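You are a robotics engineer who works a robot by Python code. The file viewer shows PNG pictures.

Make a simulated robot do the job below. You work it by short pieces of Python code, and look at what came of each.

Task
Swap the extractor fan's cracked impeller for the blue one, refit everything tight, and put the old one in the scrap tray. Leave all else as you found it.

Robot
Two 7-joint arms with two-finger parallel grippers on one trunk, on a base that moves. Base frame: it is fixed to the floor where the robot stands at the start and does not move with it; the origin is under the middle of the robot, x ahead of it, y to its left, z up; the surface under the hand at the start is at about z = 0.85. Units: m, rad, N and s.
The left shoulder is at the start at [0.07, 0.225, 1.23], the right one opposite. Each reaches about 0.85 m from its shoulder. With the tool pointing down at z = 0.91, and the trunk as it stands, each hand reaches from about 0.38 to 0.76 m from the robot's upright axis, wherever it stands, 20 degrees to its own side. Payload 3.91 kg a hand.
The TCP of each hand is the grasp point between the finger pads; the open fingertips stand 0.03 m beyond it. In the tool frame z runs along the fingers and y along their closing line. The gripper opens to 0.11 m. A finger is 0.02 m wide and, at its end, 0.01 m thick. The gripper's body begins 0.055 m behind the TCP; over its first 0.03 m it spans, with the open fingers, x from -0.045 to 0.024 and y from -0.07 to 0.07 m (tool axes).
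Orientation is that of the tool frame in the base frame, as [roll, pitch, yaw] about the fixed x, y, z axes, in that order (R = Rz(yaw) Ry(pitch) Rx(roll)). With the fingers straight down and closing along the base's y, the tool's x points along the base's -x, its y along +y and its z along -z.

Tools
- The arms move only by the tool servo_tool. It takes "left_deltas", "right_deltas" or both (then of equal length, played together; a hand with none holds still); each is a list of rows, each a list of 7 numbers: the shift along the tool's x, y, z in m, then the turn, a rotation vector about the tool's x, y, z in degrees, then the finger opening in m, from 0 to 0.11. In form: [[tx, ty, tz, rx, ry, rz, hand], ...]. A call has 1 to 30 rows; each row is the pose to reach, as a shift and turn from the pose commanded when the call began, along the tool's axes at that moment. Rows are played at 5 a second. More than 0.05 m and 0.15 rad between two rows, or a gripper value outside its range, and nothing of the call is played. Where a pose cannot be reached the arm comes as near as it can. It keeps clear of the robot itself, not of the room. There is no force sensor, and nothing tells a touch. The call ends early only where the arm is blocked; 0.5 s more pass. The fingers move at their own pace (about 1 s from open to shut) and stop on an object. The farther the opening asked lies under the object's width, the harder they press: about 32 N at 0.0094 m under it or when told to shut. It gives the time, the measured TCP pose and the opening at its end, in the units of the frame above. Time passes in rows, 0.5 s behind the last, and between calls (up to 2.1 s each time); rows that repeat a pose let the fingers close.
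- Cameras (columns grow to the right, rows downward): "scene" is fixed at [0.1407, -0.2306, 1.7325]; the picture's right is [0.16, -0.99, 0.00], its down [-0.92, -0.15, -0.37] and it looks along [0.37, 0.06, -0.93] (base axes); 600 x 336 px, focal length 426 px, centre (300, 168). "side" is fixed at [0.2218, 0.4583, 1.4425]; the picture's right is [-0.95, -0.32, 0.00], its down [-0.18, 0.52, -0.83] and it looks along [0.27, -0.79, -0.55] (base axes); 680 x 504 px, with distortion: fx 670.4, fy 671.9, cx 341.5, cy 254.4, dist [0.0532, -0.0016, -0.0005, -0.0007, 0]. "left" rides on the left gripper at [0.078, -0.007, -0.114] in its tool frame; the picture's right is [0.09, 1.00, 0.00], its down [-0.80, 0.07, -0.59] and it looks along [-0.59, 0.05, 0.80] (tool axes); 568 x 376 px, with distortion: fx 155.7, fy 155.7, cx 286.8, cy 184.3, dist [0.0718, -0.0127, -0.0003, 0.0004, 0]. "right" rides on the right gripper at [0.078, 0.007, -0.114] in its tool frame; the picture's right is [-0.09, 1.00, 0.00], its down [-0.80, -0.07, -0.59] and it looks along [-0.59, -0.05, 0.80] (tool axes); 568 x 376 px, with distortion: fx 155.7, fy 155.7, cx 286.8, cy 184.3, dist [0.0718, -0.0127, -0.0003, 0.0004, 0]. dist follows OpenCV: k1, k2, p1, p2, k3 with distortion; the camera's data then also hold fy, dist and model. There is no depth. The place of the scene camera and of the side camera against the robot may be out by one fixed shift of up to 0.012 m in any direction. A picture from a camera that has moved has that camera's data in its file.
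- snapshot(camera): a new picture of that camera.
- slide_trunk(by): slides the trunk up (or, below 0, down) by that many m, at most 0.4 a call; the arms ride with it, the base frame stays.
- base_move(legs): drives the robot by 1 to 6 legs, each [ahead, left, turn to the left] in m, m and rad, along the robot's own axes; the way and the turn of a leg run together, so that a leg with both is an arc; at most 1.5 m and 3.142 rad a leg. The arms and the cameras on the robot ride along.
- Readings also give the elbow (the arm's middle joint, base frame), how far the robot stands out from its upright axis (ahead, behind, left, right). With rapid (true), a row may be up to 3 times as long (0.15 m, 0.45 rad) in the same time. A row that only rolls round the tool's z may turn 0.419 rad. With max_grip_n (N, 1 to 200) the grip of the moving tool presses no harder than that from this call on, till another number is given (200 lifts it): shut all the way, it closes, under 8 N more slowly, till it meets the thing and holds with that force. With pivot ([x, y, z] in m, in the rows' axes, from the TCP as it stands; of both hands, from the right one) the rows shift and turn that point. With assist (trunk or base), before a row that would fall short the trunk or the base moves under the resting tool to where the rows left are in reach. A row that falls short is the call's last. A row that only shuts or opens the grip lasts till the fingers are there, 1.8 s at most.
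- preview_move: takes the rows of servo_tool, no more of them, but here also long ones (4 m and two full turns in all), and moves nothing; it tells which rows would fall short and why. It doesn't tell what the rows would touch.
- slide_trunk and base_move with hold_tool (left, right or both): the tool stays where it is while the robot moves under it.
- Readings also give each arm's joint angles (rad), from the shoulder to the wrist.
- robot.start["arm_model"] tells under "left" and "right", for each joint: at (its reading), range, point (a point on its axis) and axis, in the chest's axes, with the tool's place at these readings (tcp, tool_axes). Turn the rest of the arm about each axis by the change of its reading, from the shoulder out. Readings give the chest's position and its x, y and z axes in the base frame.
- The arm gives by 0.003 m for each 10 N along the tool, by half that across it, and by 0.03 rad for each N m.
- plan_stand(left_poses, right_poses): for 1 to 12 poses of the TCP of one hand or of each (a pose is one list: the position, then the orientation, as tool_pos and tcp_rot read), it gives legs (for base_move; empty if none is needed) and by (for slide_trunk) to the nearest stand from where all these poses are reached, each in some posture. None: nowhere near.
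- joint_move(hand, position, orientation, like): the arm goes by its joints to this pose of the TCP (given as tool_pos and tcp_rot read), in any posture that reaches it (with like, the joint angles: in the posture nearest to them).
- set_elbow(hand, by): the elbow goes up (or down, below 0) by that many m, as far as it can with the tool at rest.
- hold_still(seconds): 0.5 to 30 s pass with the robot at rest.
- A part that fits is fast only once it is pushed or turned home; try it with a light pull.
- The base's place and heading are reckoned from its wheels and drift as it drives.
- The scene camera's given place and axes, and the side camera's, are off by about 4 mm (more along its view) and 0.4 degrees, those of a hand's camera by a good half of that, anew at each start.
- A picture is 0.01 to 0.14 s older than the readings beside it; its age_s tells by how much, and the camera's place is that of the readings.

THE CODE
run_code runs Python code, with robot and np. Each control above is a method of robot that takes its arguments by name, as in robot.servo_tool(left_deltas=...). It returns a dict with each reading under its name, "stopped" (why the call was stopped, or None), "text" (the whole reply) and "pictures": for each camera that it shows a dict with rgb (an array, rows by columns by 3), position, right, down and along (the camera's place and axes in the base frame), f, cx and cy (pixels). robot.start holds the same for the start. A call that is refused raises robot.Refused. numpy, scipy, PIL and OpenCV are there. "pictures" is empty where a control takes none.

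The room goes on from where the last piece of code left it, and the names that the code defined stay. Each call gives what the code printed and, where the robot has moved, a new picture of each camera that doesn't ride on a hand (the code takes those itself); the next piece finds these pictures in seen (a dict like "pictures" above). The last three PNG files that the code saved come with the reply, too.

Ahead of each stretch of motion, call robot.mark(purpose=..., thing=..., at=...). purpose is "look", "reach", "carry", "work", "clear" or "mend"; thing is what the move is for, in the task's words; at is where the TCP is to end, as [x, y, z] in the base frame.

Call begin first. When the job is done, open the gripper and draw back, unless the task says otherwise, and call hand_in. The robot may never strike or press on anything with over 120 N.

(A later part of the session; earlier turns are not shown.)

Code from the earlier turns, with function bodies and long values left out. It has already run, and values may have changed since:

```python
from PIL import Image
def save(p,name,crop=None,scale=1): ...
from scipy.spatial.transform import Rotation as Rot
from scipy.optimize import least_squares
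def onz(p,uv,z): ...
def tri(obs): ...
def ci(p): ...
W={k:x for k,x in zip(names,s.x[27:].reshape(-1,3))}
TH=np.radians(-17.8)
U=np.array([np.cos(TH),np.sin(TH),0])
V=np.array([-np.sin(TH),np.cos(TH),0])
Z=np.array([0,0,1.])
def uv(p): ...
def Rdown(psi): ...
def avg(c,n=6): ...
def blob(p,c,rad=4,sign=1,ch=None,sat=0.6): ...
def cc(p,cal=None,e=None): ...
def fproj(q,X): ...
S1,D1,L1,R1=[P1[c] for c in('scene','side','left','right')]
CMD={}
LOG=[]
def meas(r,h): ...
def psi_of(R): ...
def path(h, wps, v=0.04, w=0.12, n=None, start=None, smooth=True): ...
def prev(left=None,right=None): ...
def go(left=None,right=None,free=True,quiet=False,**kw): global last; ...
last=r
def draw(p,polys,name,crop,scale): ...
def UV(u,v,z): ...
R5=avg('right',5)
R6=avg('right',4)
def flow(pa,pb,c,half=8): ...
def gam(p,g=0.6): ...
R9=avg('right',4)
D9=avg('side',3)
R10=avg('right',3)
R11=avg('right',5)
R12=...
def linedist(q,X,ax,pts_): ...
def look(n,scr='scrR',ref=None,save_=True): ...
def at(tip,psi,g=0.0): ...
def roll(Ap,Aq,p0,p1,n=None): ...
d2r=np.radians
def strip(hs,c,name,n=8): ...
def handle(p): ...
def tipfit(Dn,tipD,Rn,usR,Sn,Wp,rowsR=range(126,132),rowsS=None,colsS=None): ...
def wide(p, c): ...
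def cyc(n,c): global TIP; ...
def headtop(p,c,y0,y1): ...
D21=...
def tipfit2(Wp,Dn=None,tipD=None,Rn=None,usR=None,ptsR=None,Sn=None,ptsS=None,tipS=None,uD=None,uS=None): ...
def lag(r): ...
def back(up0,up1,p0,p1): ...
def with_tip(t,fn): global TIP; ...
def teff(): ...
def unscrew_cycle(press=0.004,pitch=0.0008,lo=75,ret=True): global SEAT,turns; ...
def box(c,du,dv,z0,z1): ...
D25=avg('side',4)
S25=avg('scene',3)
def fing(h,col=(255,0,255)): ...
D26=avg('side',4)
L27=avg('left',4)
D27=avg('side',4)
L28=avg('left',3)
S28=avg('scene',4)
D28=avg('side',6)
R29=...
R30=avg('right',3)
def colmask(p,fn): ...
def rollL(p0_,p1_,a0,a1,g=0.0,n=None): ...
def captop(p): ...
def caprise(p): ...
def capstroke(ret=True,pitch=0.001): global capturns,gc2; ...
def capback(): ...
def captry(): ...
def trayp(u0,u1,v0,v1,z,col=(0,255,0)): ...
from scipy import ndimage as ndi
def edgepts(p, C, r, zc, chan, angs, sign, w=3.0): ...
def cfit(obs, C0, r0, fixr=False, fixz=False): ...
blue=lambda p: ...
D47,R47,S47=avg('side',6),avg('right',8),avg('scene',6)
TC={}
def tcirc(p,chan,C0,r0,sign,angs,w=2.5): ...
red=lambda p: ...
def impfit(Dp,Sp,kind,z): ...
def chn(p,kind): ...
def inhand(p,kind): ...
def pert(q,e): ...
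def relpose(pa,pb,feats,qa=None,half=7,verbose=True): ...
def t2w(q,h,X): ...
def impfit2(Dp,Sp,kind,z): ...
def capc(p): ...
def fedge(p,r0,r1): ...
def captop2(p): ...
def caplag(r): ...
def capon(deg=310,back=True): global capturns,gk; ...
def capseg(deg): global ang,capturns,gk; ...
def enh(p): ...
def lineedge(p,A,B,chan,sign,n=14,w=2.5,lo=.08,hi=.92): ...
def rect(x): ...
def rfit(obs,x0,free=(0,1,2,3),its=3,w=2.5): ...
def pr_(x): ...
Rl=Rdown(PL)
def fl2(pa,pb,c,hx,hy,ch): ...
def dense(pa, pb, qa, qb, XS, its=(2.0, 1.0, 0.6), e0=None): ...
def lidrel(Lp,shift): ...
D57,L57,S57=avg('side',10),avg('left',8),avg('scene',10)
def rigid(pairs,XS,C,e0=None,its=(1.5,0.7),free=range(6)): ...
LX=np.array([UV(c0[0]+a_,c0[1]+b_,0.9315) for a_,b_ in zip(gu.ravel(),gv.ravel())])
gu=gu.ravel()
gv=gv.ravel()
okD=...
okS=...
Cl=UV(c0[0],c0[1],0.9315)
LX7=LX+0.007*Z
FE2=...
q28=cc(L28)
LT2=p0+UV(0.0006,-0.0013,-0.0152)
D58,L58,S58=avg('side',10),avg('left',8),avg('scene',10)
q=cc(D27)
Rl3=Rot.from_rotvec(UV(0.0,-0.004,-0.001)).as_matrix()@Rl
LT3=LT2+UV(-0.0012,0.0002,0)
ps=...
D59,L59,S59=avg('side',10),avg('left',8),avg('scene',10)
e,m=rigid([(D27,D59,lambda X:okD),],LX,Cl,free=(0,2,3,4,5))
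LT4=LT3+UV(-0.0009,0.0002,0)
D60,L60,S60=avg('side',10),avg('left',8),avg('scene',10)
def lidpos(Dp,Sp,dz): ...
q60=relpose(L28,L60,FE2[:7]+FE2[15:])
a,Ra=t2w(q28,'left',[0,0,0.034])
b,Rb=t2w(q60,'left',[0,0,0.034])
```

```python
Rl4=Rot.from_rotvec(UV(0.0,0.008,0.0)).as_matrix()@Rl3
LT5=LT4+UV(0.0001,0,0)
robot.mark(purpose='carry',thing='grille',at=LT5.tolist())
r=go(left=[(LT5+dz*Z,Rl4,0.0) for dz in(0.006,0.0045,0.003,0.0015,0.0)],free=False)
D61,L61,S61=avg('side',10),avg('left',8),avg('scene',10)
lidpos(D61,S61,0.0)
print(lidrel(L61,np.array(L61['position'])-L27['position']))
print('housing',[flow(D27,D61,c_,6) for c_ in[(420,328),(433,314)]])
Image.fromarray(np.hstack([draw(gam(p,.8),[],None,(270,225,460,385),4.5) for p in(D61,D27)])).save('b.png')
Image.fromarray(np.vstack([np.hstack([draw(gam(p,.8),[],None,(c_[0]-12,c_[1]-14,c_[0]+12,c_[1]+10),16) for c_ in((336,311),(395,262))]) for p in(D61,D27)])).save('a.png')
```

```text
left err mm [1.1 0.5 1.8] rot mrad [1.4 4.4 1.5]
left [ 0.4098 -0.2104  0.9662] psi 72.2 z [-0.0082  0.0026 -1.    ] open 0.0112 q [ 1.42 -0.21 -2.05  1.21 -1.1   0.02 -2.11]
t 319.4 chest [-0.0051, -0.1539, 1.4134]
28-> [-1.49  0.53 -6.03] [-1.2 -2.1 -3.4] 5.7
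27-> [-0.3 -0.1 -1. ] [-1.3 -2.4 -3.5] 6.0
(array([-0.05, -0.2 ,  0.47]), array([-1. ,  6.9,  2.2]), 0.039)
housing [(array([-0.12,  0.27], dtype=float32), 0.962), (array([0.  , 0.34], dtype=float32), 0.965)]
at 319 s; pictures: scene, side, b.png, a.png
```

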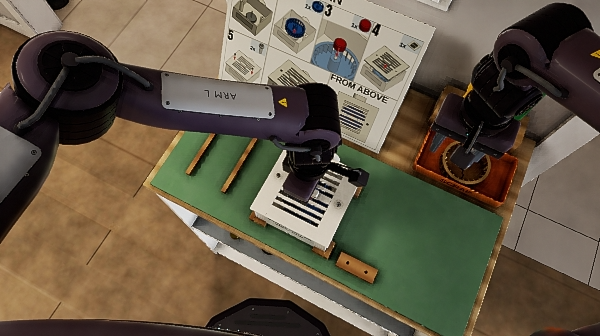

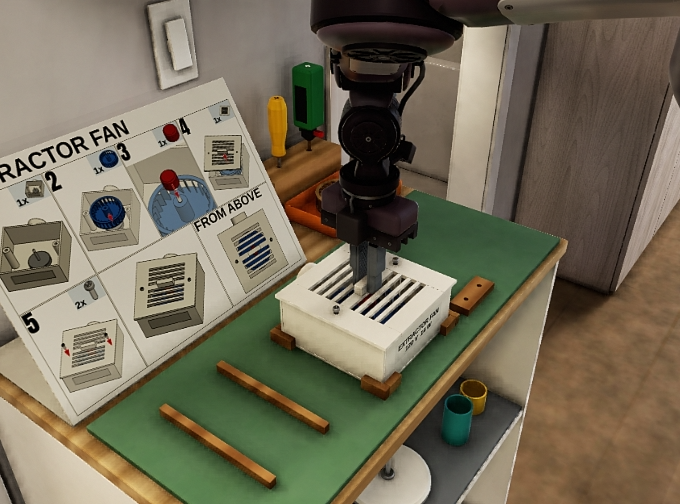

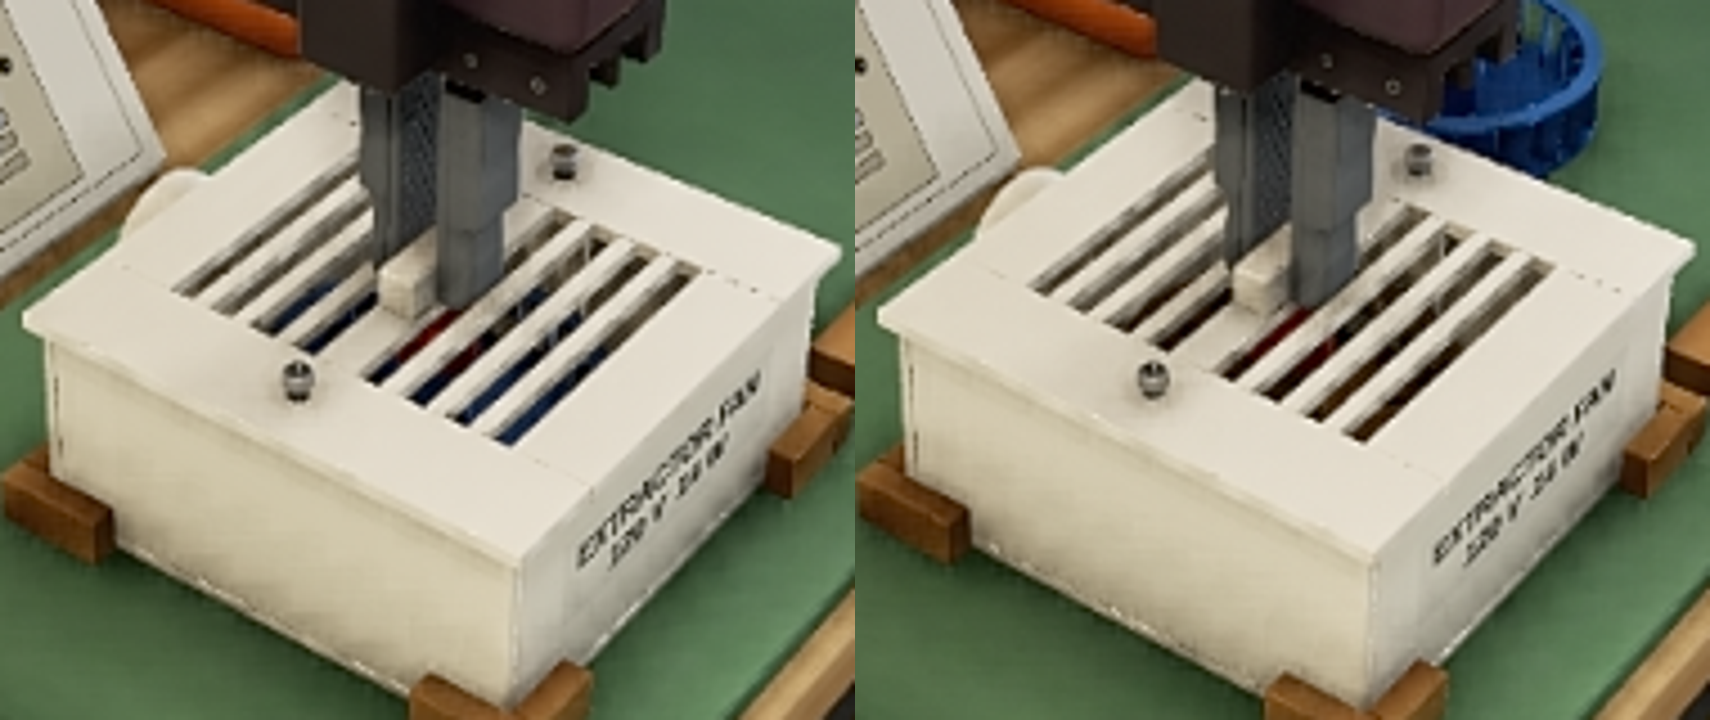

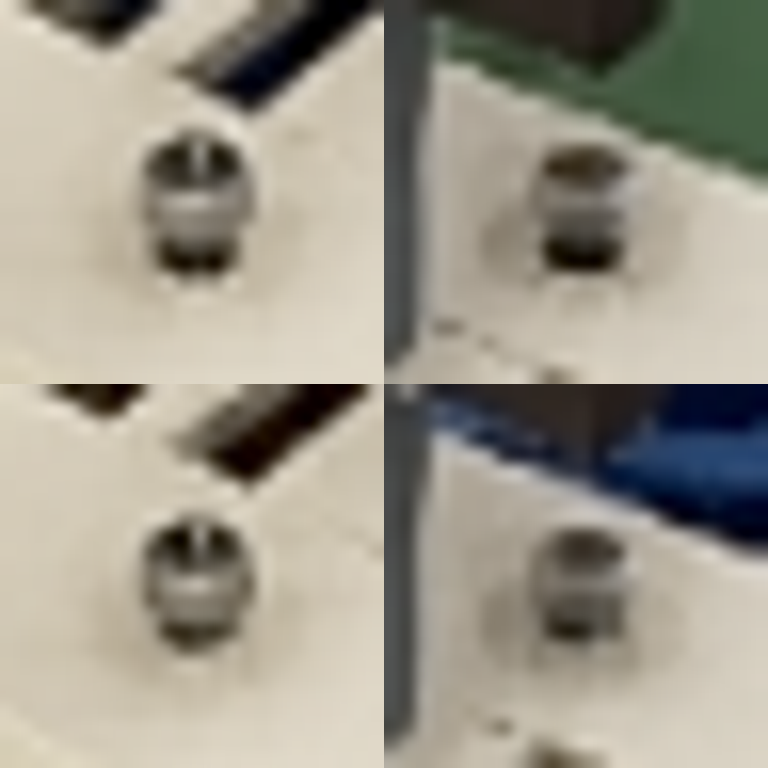

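```python
for r_ in LOG:
    if r_['time_s']<170:
        pm,Rm=meas(r_,'right')
        print(r_['time_s'],np.round(pm,4),round(psi_of(Rm),1),r_['right_opening'],np.round(r_['right_joint angles'],2),round(r_['chest position'][2],3),'| L',np.round(r_['left_tool_pos'],2),round(psi_of(meas(r_,'left')[1])))
```

```text
11.3 [ 0.386  -0.4999  1.2154] -7.5 0.11 [ 0.42  1.94 -0.44  2.16 -1.19  0.4   2.33] 1.42 | L [ 0.31 -0.03  1.34] -31
19.5 [ 0.6496 -0.5129  1.1158] -18.0 0.0496 [ 1.66  0.6  -2.1   0.65 -1.32  0.43  2.09] 1.419 | L [0.53 0.1  1.12] 72
21.4 [ 0.6673 -0.5167  1.0861] -17.5 0.0496 [ 1.55  0.42 -2.3   0.37 -1.23  0.66  2.06] 1.419 | L [0.53 0.1  1.12] 72
22.8 [ 0.6675 -0.5156  1.0194] -17.6 0.0496 [ 1.56  0.43 -2.31  0.38 -1.22  0.67  2.07] 1.352 | L [0.53 0.1  1.05] 72
24.0 [ 0.6666 -0.5176  1.0157] -17.9 0.0307 [ 1.55  0.43 -2.3   0.37 -1.22  0.66  2.07] 1.352 | L [0.53 0.1  1.05] 72
25.4 [ 0.6674 -0.5177  1.0872] -17.9 0.0306 [ 1.56  0.44 -2.3   0.39 -1.21  0.66  2.08] 1.421 | L [0.53 0.1  1.12] 72
26.5 [ 0.6665 -0.5162  1.0573] -17.9 0.0306 [ 1.56  0.44 -2.31  0.39 -1.21  0.66  2.08] 1.392 | L [0.53 0.1  1.09] 72
27.3 [ 0.6668 -0.5165  1.0569] -17.9 0.0417 [ 1.56  0.43 -2.32  0.38 -1.21  0.68  2.08] 1.392 | L [0.53 0.1  1.09] 72
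28.4 [ 0.6656 -0.5173  1.017 ] -17.9 0.0417 [ 1.56  0.43 -2.33  0.39 -1.2   0.68  2.09] 1.351 | L [0.53 0.1  1.05] 72
30.2 [ 0.6679 -0.5174  1.0171] -17.8 0.0309 [ 1.56  0.43 -2.32  0.38 -1.21  0.68  2.09] 1.351 | L [0.53 0.1  1.05] 72
31.4 [ 0.6665 -0.5182  1.0347] -17.8 0.0309 [ 1.6   0.45 -2.29  0.42 -1.25  0.64  2.06] 1.352 | L [0.53 0.1  1.05] 72
32.7 [ 0.6679 -0.5179  1.098 ] -17.7 0.0309 [ 1.6   0.45 -2.26  0.4  -1.27  0.62  2.04] 1.41 | L [0.53 0.1  1.11] 72
37.2 [ 0.3892 -0.2782  1.1189] 14.9 0.0309 [ 1.9   0.78 -2.05  2.17 -1.25  0.06  2.76] 1.411 | L [0.53 0.1  1.11] 72
38.2 [ 0.3916 -0.2738  1.1023] 14.9 0.0309 [ 1.86  0.76 -2.08  2.13 -1.21  0.02  2.74] 1.415 | L [0.53 0.1  1.11] 72
39.1 [ 0.3924 -0.2738  1.0972] 14.9 0.0309 [ 1.85  0.76 -2.08  2.12 -1.2   0.01  2.74] 1.416 | L [0.53 0.1  1.11] 72
41.1 [ 0.3887 -0.2722  1.0984] 105.0 0.0309 [ 1.97  0.69 -2.22  2.14 -1.1   0.06  1.21] 1.414 | L [0.53 0.1  1.11] 72
43.9 [ 0.3894 -0.2764  1.0988] -30.2 0.0309 [ 1.99  0.7  -2.24  2.15 -1.08  0.05 -2.71] 1.411 | L [0.53 0.1  1.11] 72
48.2 [ 0.391  -0.2739  1.0974] 15.3 0.0309 [ 1.76  0.78 -1.98  2.11 -1.27 -0.03  2.71] 1.414 | L [0.53 0.1  1.11] 72
50.9 [ 0.3872 -0.2722  1.0977] 150.0 0.0309 [ 1.94  0.7  -2.2   2.13 -1.11  0.05  0.42] 1.415 | L [0.53 0.1  1.11] 72
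53.3 [ 0.3911 -0.2743  1.0984] -30.1 0.0308 [ 2.    0.69 -2.25  2.13 -1.07  0.08 -2.72] 1.412 | L [0.53 0.1  1.11] 72
56.5 [ 0.3905 -0.2726  1.1045] 60.3 0.0308 [ 1.8   0.78 -1.99  2.14 -1.27  0.    1.95] 1.412 | L [0.53 0.1  1.11] 72
62.6 [ 0.3908 -0.2726  1.1065] 60.1 0.0308 [ 1.83  0.78 -2.01  2.14 -1.26  0.01  1.96] 1.409 | L [0.53 0.1  1.11] 72
68.6 [ 0.3905 -0.2728  1.106 ] 60.4 0.0308 [ 1.8   0.78 -1.99  2.13 -1.27 -0.    1.95] 1.413 | L [0.53 0.1  1.11] 72
74.7 [ 0.3895 -0.2763  1.1073] 60.4 0.0308 [ 1.83  0.79 -2.01  2.15 -1.26  0.01  1.95] 1.412 | L [0.53 0.1  1.11] 72
80.8 [ 0.3896 -0.2761  1.1069] 60.4 0.0308 [ 1.79  0.8  -1.98  2.14 -1.28 -0.01  1.94] 1.416 | L [0.53 0.1  1.11] 72
86.9 [ 0.3881 -0.2778  1.1071] 60.0 0.0308 [ 1.81  0.8  -1.99  2.15 -1.27 -0.    1.95] 1.413 | L [0.53 0.1  1.11] 72
93.0 [ 0.3884 -0.276   1.1088] 60.3 0.0308 [ 1.85  0.79 -2.02  2.15 -1.25  0.02  1.96] 1.411 | L [0.53 0.1  1.11] 72
99.0 [ 0.3865 -0.2756  1.1079] 60.4 0.0308 [ 1.82  0.8  -1.99  2.16 -1.28  0.01  1.95] 1.411 | L [0.53 0.1  1.11] 72
101.5 [ 0.4275 -0.1499  1.1119] 30.4 0.0308 [ 1.81  0.34 -1.95  1.81 -1.23  0.14  2.6 ] 1.411 | L [0.53 0.1  1.11] 72
102.6 [ 0.4266 -0.1512  1.0981] 30.1 0.0308 [ 1.77  0.33 -1.97  1.79 -1.21  0.11  2.6 ] 1.413 | L [0.53 0.1  1.11] 72
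107.1 [ 0.4268 -0.1485  1.0975] -15.0 0.0303 [ 2.05  0.16 -2.31  1.84 -0.84  0.3  -2.72] 1.412 | L [0.53 0.1  1.11] 72
110.5 [ 0.4293 -0.1534  1.1039] 75.3 0.0303 [ 1.76  0.35 -1.94  1.79 -1.24  0.11  1.79] 1.415 | L [0.53 0.1  1.11] 72
111.8 [ 0.4268 -0.153   1.0984] 74.9 0.0306 [ 1.74  0.34 -1.95  1.77 -1.24  0.09  1.79] 1.415 | L [0.53 0.1  1.11] 72
113.0 [ 0.431  -0.1515  1.0967] 110.0 0.0306 [ 1.83  0.3  -2.05  1.77 -1.14  0.16  1.21] 1.413 | L [0.53 0.1  1.11] 72
114.1 [ 0.4318 -0.1495  1.0975] 145.2 0.0306 [ 1.88  0.27 -2.11  1.78 -1.07  0.2   0.62] 1.413 | L [0.53 0.1  1.12] 72
115.3 [ 0.4328 -0.1463  1.0983] -179.9 0.0306 [ 1.95  0.22 -2.2   1.78 -0.98  0.26  0.06] 1.411 | L [0.53 0.1  1.12] 72
117.6 [ 0.426  -0.1467  1.0973] -15.0 0.0306 [ 2.07  0.15 -2.33  1.83 -0.81  0.32 -2.72] 1.411 | L [0.53 0.1  1.11] 72
120.9 [ 0.4265 -0.1557  1.1041] 75.3 0.0306 [ 1.78  0.36 -1.95  1.81 -1.23  0.11  1.8 ] 1.411 | L [0.53 0.1  1.11] 72
127.2 [ 0.4282 -0.1543  1.1057] 75.0 0.0306 [ 1.78  0.36 -1.94  1.81 -1.24  0.12  1.8 ] 1.41 | L [0.53 0.1  1.11] 72
133.4 [ 0.4279 -0.1541  1.1062] 75.2 0.0306 [ 1.78  0.36 -1.96  1.81 -1.22  0.11  1.8 ] 1.416 | L [0.53 0.1  1.11] 72
139.6 [ 0.4282 -0.1565  1.1058] 75.0 0.0306 [ 1.75  0.37 -1.93  1.8  -1.25  0.1   1.79] 1.415 | L [0.53 0.1  1.11] 72
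145.8 [ 0.4269 -0.1546  1.1075] 75.1 0.0306 [ 1.78  0.36 -1.96  1.81 -1.23  0.12  1.8 ] 1.414 | L [0.53 0.1  1.11] 72
152.1 [ 0.4287 -0.154   1.1076] 75.3 0.0306 [ 1.78  0.36 -1.94  1.81 -1.24  0.12  1.8 ] 1.411 | L [0.53 0.1  1.11] 72
158.4 [ 0.4286 -0.1545  1.1072] 75.3 0.0306 [ 1.8   0.35 -1.98  1.82 -1.2   0.13  1.81] 1.413 | L [0.53 0.1  1.11] 72
164.6 [ 0.4274 -0.1557  1.1087] 75.3 0.0306 [ 1.78  0.36 -1.93  1.81 -1.25  0.11  1.8 ] 1.41 | L [0.53 0.1  1.11] 72
169.3 [ 0.6634 -0.5175  1.0983] -17.7 0.0306 [ 1.63  0.5  -2.26  0.52 -1.25  0.59  2.09] 1.411 | L [ 0.41 -0.21  1.  ] 73
at 319 s; pictures: none, as the robot has not moved
```

```python
pl=[([W['ytop']],(255,0,255)),([W['yhole']],(255,0,255))]
Image.fromarray(np.vstack([np.hstack([draw(gam(Dp,.8),pl,None,(255,85,305,175),7),draw(gam(Sp,.8),pl,None,(450,55,520,125),9)]) for Dp,Sp in((D1,S1),(D47,S47))])).save('a.png')
print([flow(D1,D47,c_,6) for c_ in((276,100),(279,152))],[flow(S1,S47,c_,5) for c_ in((486,74),(469,100))])
Rnow=avg('right',6);save(gam(Rnow,.8),'b.png',None,2)
print([ (n,np.round(globals()[n]['position'],3)) for n in('R3','R4','R5','R6','R7','R8','R9','R10','R11','R12','R25','R28','R29','R30')])
```

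```text
[None, (array([1.21, 0.28], dtype=float32), 0.976)] [None, (array([-0.36,  1.1 ], dtype=float32), 0.96)]
[('R3', array([ 0.302, -0.506,  1.324])), ('R4', array([ 0.578, -0.482,  1.229])), ('R5', array([ 0.595, -0.487,  1.201])), ('R6', array([ 0.594, -0.486,  1.132])), ('R7', array([ 0.594, -0.488,  1.13 ])), ('R8', array([ 0.595, -0.488,  1.201])), ('R9', array([ 0.594, -0.489,  1.13 ])), ('R10', array([ 0.595, -0.488,  1.149])), ('R11', array([ 0.597, -0.488,  1.21 ])), ('R12', array([ 0.313, -0.291,  1.234])), ('R25', array([ 0.59 , -0.489,  1.212])), ('R28', array([ 0.59 , -0.489,  1.212])), ('R29', array([ 0.59 , -0.487,  1.182])), ('R30', array([ 0.589, -0.488,  1.132]))]
at 319 s; pictures: a.png, b.png
```

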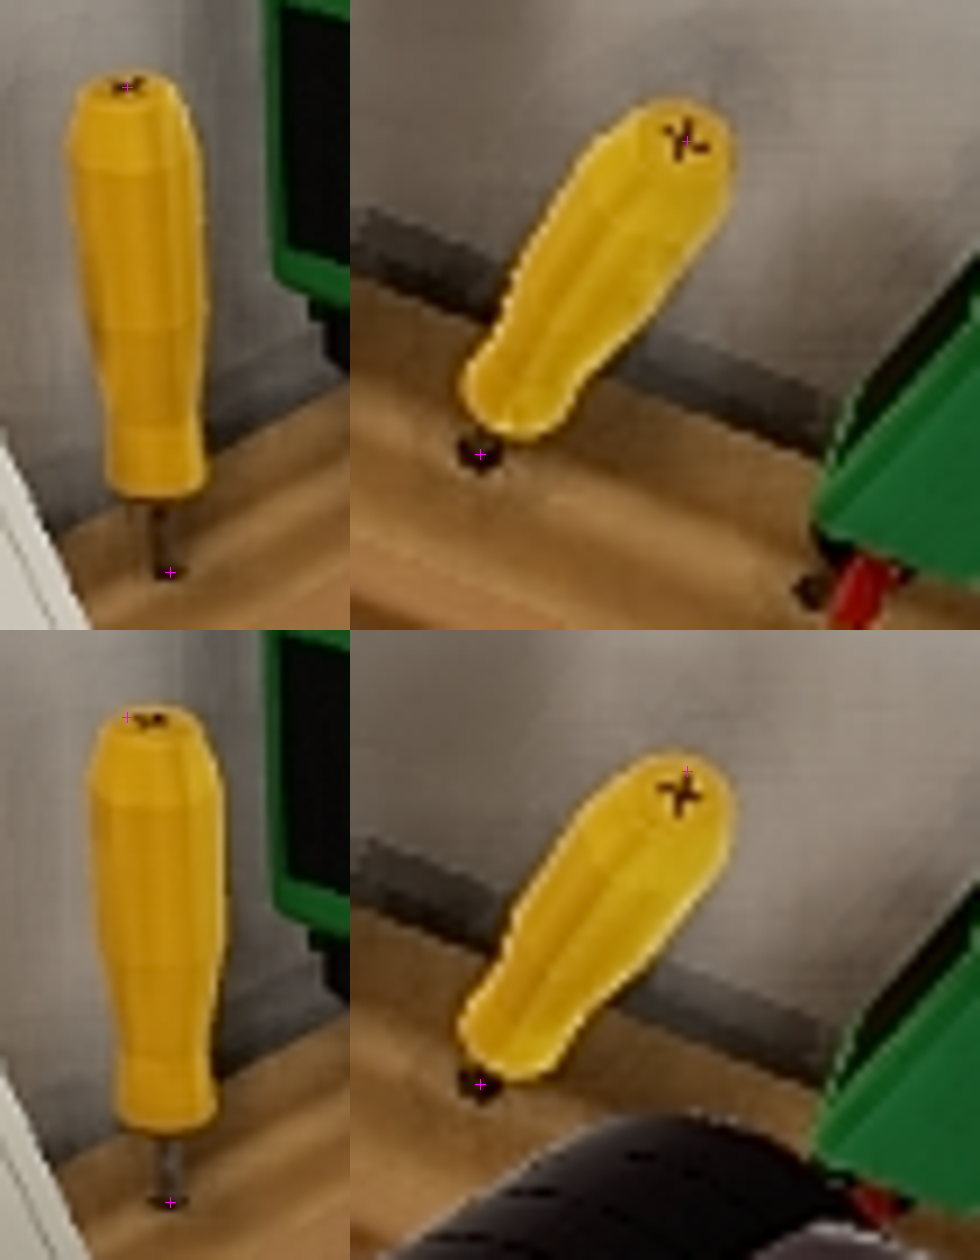

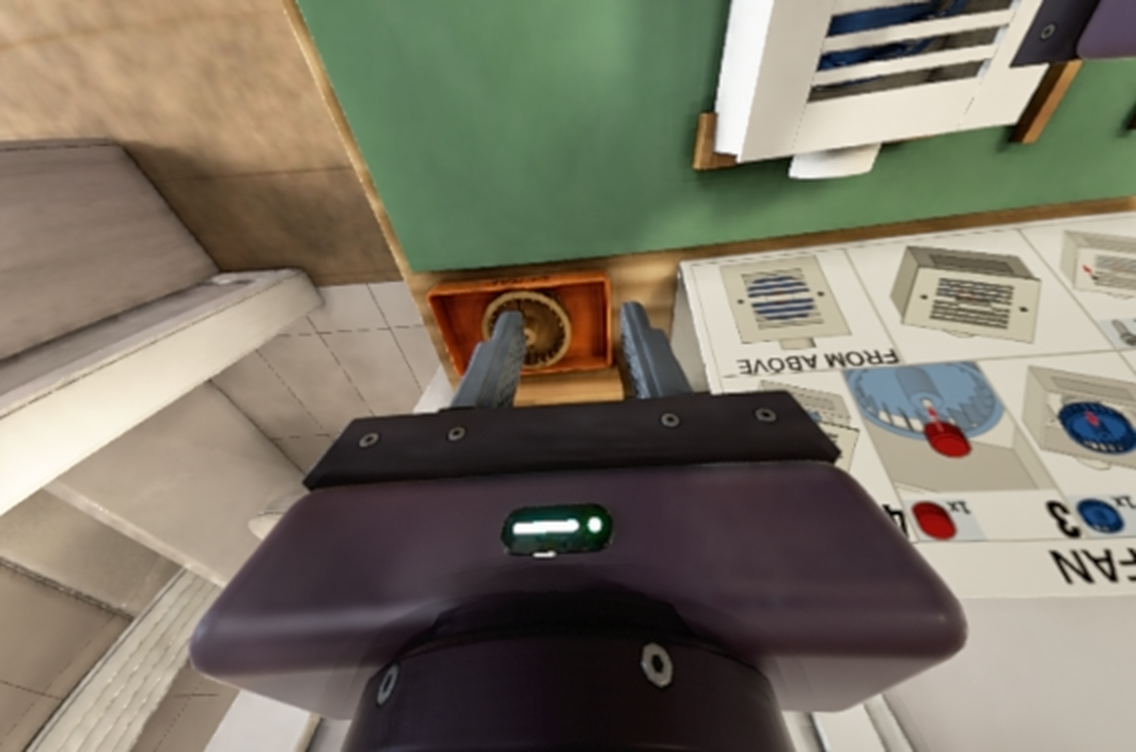

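```python
T1,r1=tri([(cc(S1),blob(S1,(487.3,70.5),3.2,1,0)),(cc(D1),blob(D1,(273.3,97.3),3,1,0))])
T2,r2=tri([(cc(S47),blob(S47,(486.7,73.2),3.2,1,0)),(cc(D47),blob(D47,(276.3,97.9),3,1,0))]);print(T1,uv(T1),r1,T2,uv(T2),r2,uv(W['yhole']))
def yel(p):
    f=p['f32'];return (f[:,:,0]-f[:,:,2])/(f[:,:,0]+20)
def midrow(p,y,x0,x1,t=0.66):
    l=yel(p)[y,x0:x1];ii=np.where(l>t)[0];a,b=ii.min(),ii.max();return x0+.5+(a-(l[a]-t)/(l[a]-l[a-1])+b+(l[b]-t)/(l[b]-l[b+1]))/2
for Dp,Sp,T in((D1,S1,T1),(D47,S47,T2)):
    pD=np.array([(midrow(Dp,y,260,291),y+.5) for y in range(104,153,4)]);
    pS=[]
    for y in range(78,97,2):
        try:pS.append((midrow(Sp,y,459,497),y+.5))
        except Exception:pass
    pS=np.array(pS)
    def f(x):
        d=np.array([x[2],x[3],1.0]);d/=np.linalg.norm(d);X=np.array([x[0],x[1],1.0]);
        return np.r_[linedist(cc(Dp),X,d,pD),0.5*linedist(cc(Sp),X,d,pS),(X+d/d[2]*(T[2]-1.0)-T)[:2]*1000*1.5,(X+d/d[2]*(0.917-1.0)-W['yhole'])[:2]*1000*0.5]
    s=least_squares(f,[0.666,-0.518,0,0],loss='soft_l1',f_scale=.3,x_scale=1e-3);x=s.x;print(uv(np.r_[x[:2],1.0]),'slope uv',uv(np.r_[x[2:],1])[:2],np.abs(s.fun).mean().round(2))
YAX=x.copy()
ims=[draw(gam(p,.8),[],None,(236,100,336,210),4) for p in(R5,R6,R9,R10,R11,R12,R29,R30)]
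Image.fromarray(np.vstack([np.hstack(ims[:4]),np.hstack(ims[4:])])).save('a.png')
```

```text
[ 0.6687 -0.5165  1.0441] [ 0.7946 -0.2873  1.0441] [-0. -0.  0.  0.] [ 0.6621 -0.5152  1.0447] [ 0.7879 -0.2882  1.0447] [ 0.  0. -0. -0.] [ 0.7929 -0.2906  0.9168]
[ 0.794  -0.2881  1.    ] slope uv [0.015  0.0208] 0.2
[ 0.789  -0.2891  1.    ] slope uv [-0.0256  0.0219] 0.26
at 319 s; pictures: a.png
```

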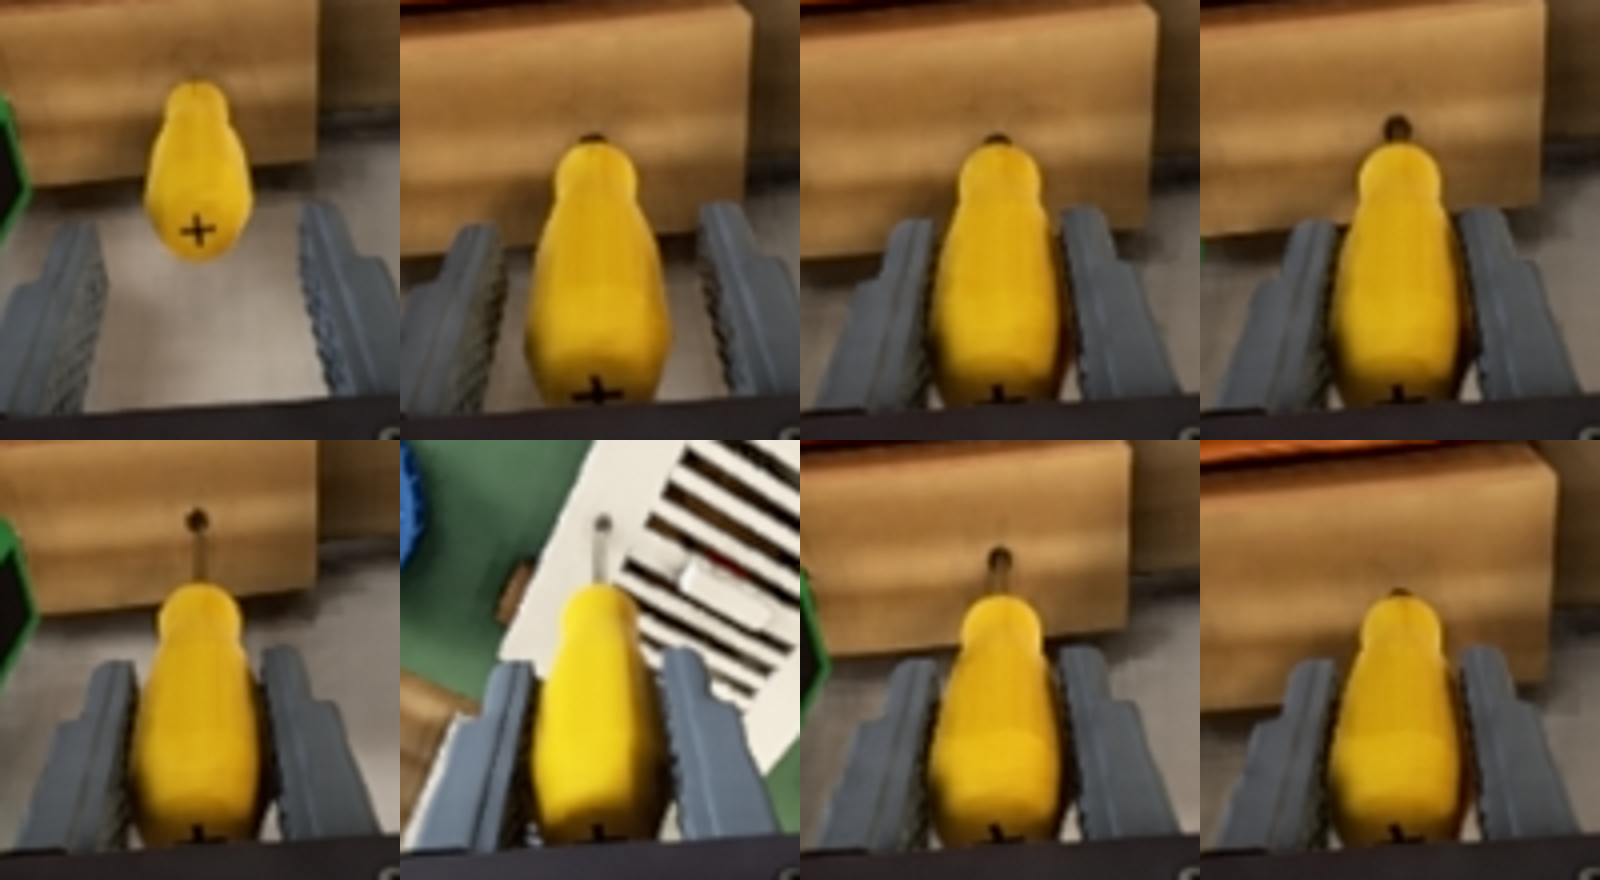

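```python
Ry=Rot.from_rotvec(UV(-0.008,-0.026,0)).as_matrix()@Rdown(TH);ax=-Ry[:,2]
YG=UV(0.7884,-0.2890,1.017);YH=YG+0.071*ax;print(YG,YH,uv(ax))
LWp=np.array([0.53,0.10,1.11])
robot.mark(purpose='clear',thing='grille',at=LWp.tolist())
go(left=[(LT5+0.001*Z,Rl4,0.0),(LT5+0.001*Z,Rl4,0.024)],free=False,quiet=True)
pl_=[(LT5+0.006*Z,Rl4,0.026)]+path('left',[(LT5+0.045*Z,Rl,0.03),(np.array([0.45,-0.11,1.07]),Rl,0.04),(LWp,Rl,0.05)],v=0.038,start=(LT5+0.006*Z,Rl4));pl_=[(p,R,max(g,0.026)) for p,R,g in pl_]
pr=path('right',[(YH-0.04*U+0.008*Z,Ry,0.05),(YH,Ry,0.05)],v=0.024);print(len(pl_),len(pr))
pv=prev(pl_,pr+[(YG+0.035*ax,Ry,0.05),(YG,Ry,0.05)])
if 'every row is in reach' in pv['text']:
    robot.mark(purpose='reach',thing='screwdriver',at=YG.tolist())
    r=go(pl_,pr,free=False)
    D62,R62,S62=avg('side',10),avg('right',8),avg('scene',10)
    ims=[draw(gam(p,.8),fing('right') if p is R62 else [],None,(236,100,336,210),7) for p in(R62,R5)]
    Image.fromarray(np.hstack(ims)).save('a.png')
    Image.fromarray(np.hstack([draw(gam(p,.8),[],None,(270,225,460,385),4.5) for p in(D62,D25)])).save('b.png')
    q=TC['right']
    for p,c_ in((R62,None),(R5,(285.5,157.5))):
        f=p['f32'];g=f[150:175,275:297,0];yy,xx=np.unravel_index(ndi.gaussian_filter(g-0.5*ndi.grey_closing(g,(7,7))*2,0.8).argmin(),g.shape);c_=blob(p,(275+xx+.5,150+yy+.5),5,1,0)
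        X=onz(cc(p),c_,1.0445);print(c_,uv(X),onz(q,c_,0.0435))
```

```text
[ 0.6623 -0.5162  1.017 ] [ 0.6607 -0.5151  1.088 ] [-0.026   0.008   0.9996]
13 10
every row is in reach
left err mm [-1.4 -1.1  0.3] rot mrad [ 2.4  0.9 -0.5]
right err mm [ 3.9 -0.3 -1.3] rot mrad [ 1.   4.9 -2. ]
left [0.5286 0.0989 1.1103] psi 72.2 z [-0.0009  0.0024 -1.    ] open 0.0494 q [ 1.8   0.5  -2.08  1.38 -1.22  0.26 -2.69]
right [ 0.6646 -0.5154  1.0867] psi -17.9 z [ 0.0173 -0.0146 -0.9997] open 0.0498 q [ 1.57  0.49 -2.13  0.45 -1.28  0.48  2.03]
t 324.6 chest [-0.0034, -0.1519, 1.4146]
[283.9563 154.6699] [ 0.7876 -0.291   1.0445] [ 0.0046 -0.0028  0.0435]
[285.4649 157.7914] [ 0.7944 -0.2899  1.0445] [ 0.0008 -0.0016  0.0435]
at 325 s; pictures: scene, side, a.png, b.png
```

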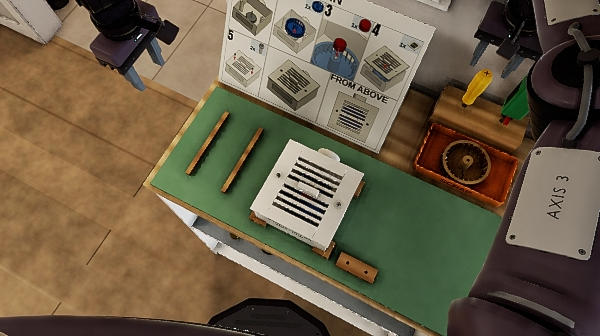

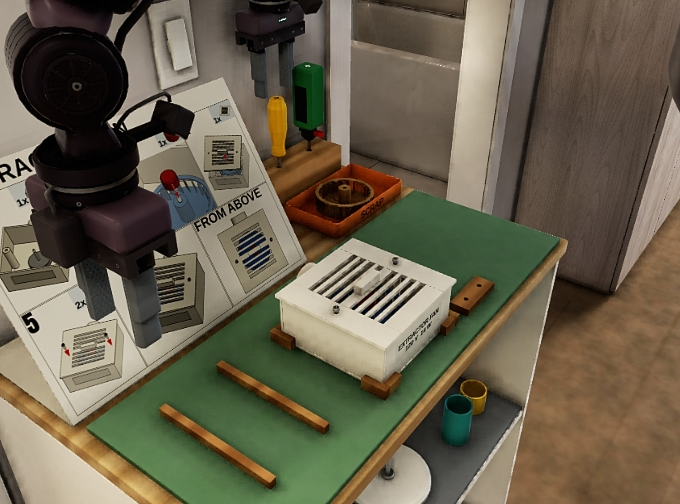

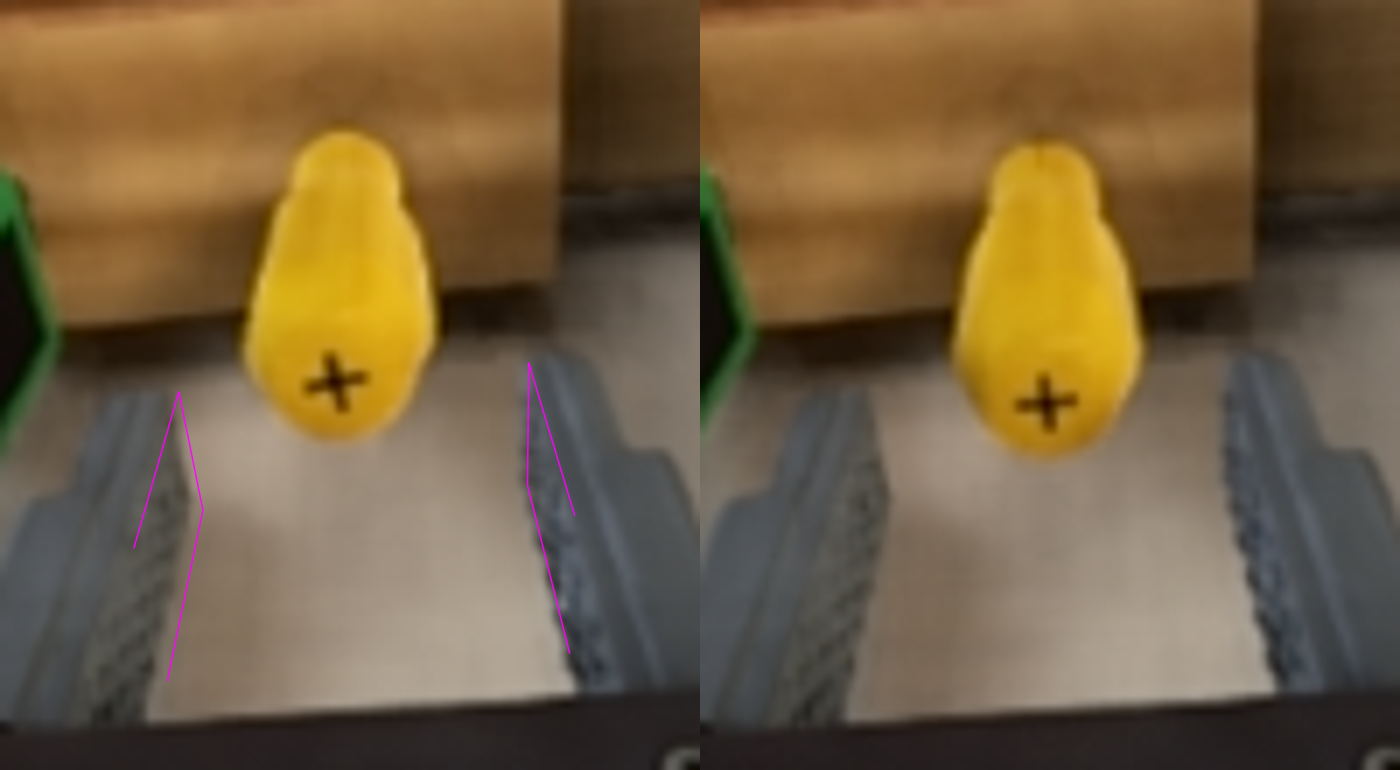

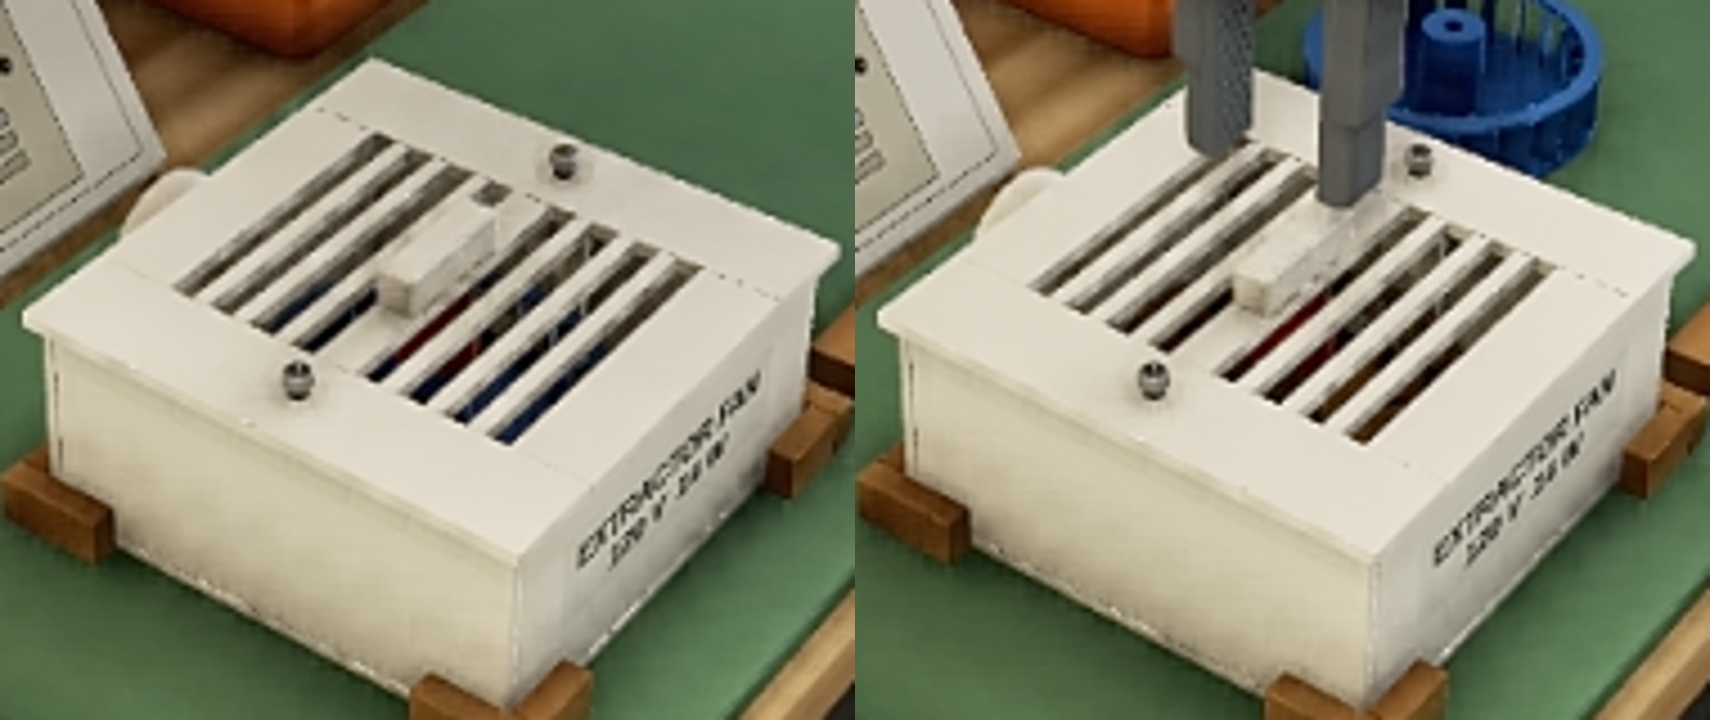

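```python
p0,R0=CMD['right']
YG2=p0+R0@np.array([0.0032,-0.0013,0.0705]);print(YG2)
robot.mark(purpose='reach',thing='screwdriver',at=YG.tolist())
o=R0@np.array([0.0032,-0.0013,0])
ps=[(p0+o*a_+R0[:,2]*d,R0,g) for a_,d,g in((0.7,0.008,0.05),(1,0.024,0.048),(1,0.042,0.046),(1,0.058,0.044),(1,0.067,0.042),(1,0.0705,0.042),(1,0.0705,0.042))]+[(YG2,R0,0.0)]
r=go(right=ps,free=False)
D63,R63,S63=avg('side',6),avg('right',8),avg('scene',6)
ims=[draw(gam(p,.8),[],None,(236,100,336,210),7) for p in(R63,R9)]
Image.fromarray(np.hstack(ims)).save('a.png');print(handle(R63),handle(R9))
Image.fromarray(np.hstack([draw(gam(p,.8),[],None,(235,45,335,175),6) for p in(D63,D9)])).save('b.png')
```

```text
[ 0.6589 -0.5164  1.0174]
right err mm [ 3.9 -1.5 -0.8] rot mrad [ 0.   2.1 -1. ]
right [ 0.6628 -0.5179  1.0166] psi -17.9 z [ 0.0202 -0.0155 -0.9997] open 0.0305 q [ 1.4   0.4  -2.25  0.29 -1.11  0.62  2.1 ]
t 327.4 chest [-0.0033, -0.1519, 1.4144]
[292.6669 135.5145] [200.1416 134.9807]
at 327 s; pictures: scene, side, a.png, b.png
```

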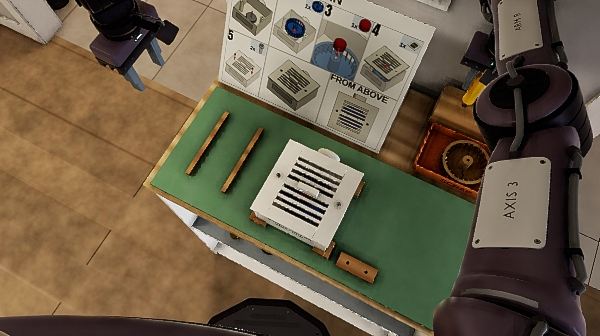

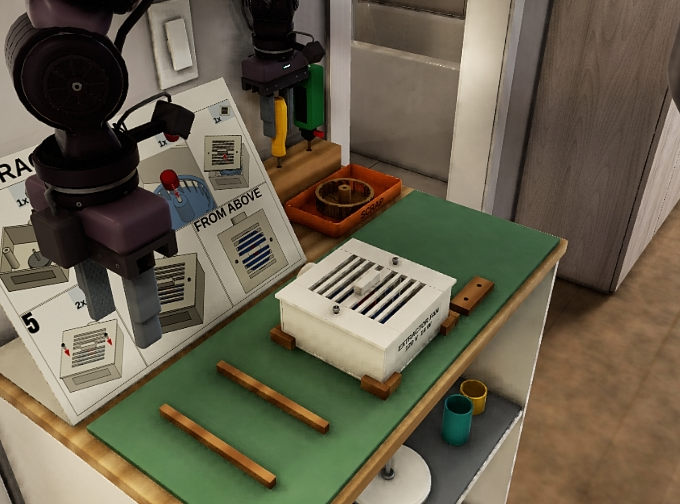

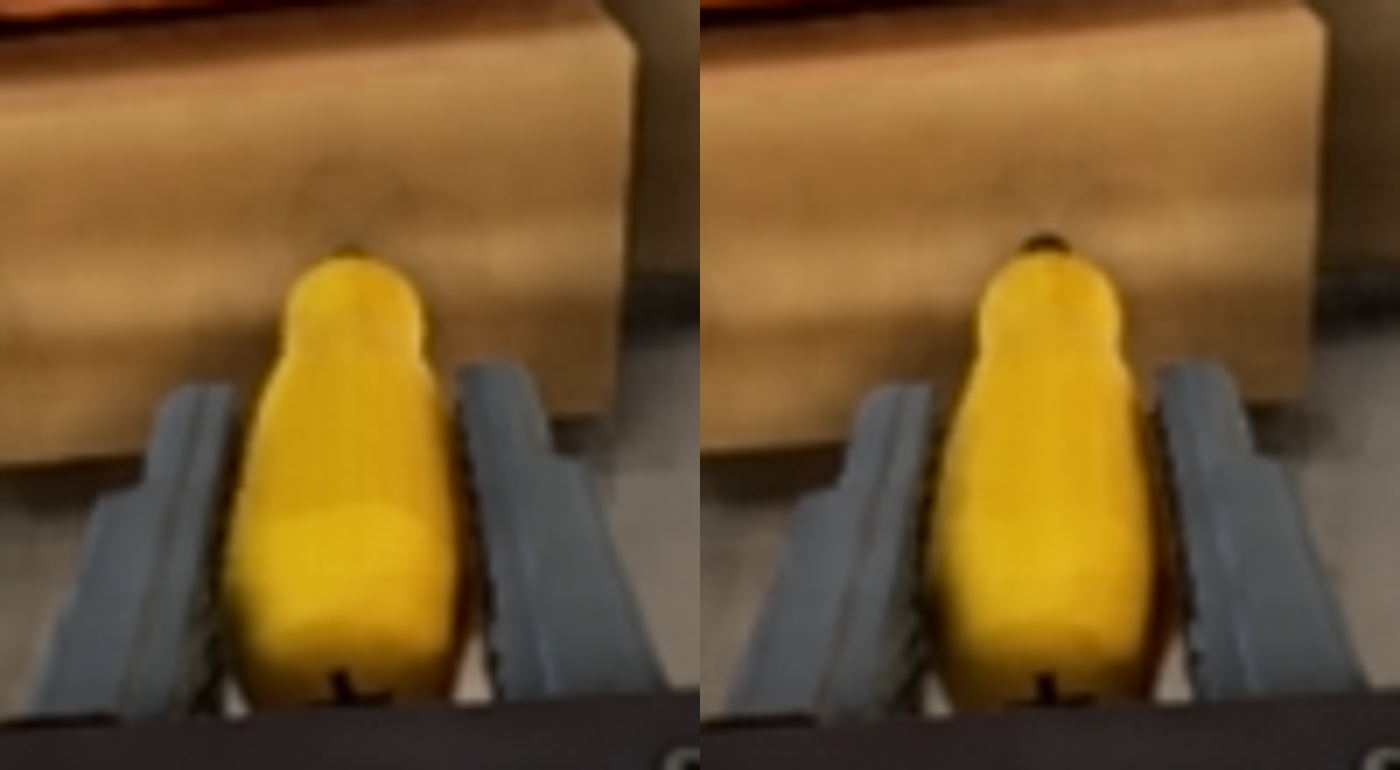

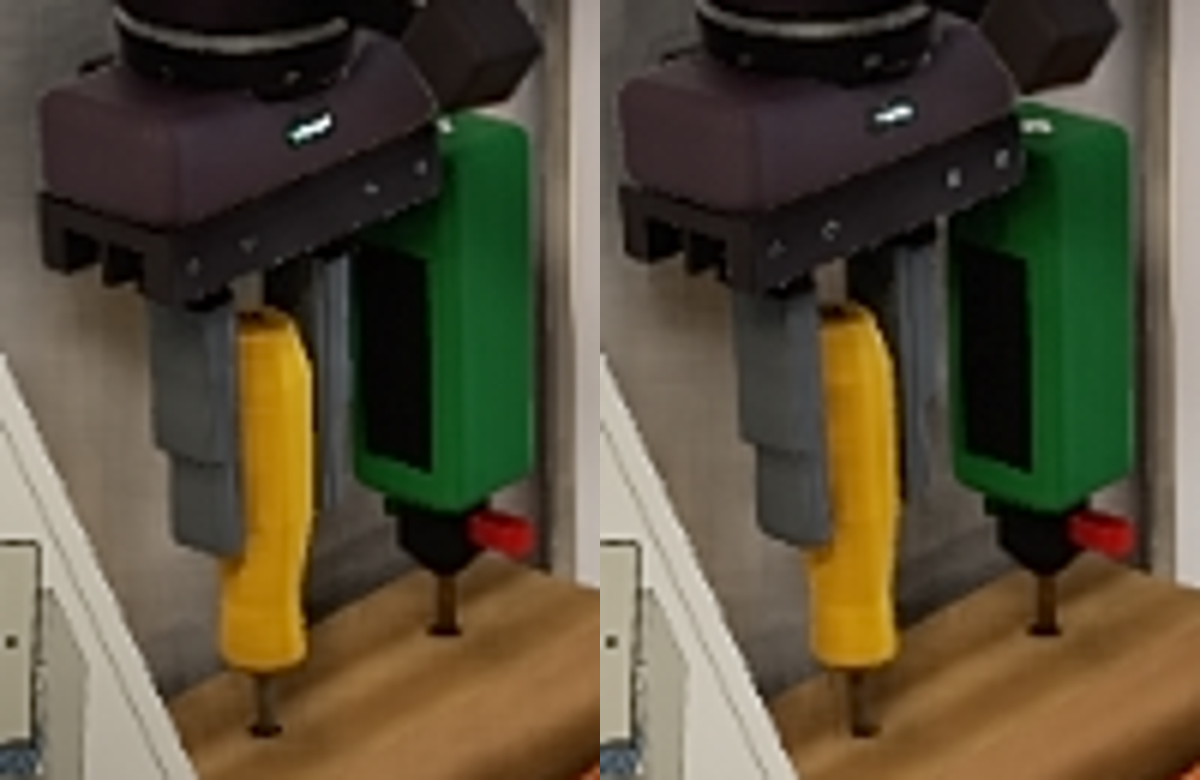

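```python
YGRASP=(CMD['right'],meas(last,'right'))
TIP=np.array([0.0,0.0003,0.1645])
R0=CMD['right'][1];axc=-R0[:,2]
SR=np.array([0.3893,-0.2745,0.9333])
robot.mark(purpose='carry',thing='screwdriver',at=(SR+[0,0,0.176]).tolist())
ps=[(YG2+d*axc,R0,0.0) for d in(0.002,0.006,0.013,0.025,0.042,0.060,0.075,0.086)]
r=go(right=ps,free=False)
R64=avg('right',4);h=handle(R64);print(h)
draw(gam(R64,.8),[],'a.png',(236,100,336,210),7)
if abs(h[1]-135.5)<1.2 and not r['stopped']:
    p1=CMD['right'][0]
    way=[(p1-0.035*U+0.016*Z,Rdown(TH+d2r(12)),0.0),(np.array([0.50,-0.39,1.128]),Rdown(d2r(65)),0.0),at(SR+[0.006,-0.012,0.028],d2r(135)),at(SR+[0,0,0.0135],d2r(150))]
    ps=path('right',way,v=0.03,w=0.142);print(len(ps))
    pv=prev(right=ps)
    if 'every row is in reach' in pv['text']:
        r=go(right=ps,free=False)
        D65,R65,S65=look('b.png',SR+0.006*Z);print(handle(R65))
```

```text
right err mm [-1.  -0.6 -1. ] rot mrad [ 2.   1.5 -1. ]
right [ 0.6559 -0.5157  1.1024] psi -17.9 z [ 0.0208 -0.0136 -0.9997] open 0.0305 q [ 1.62  0.6  -2.02  0.61 -1.33  0.35  2.05]
t 330.1 chest [-0.0035, -0.1523, 1.4144]
[294.6496 137.5331]
at 330 s; pictures: scene, side, a.png
```

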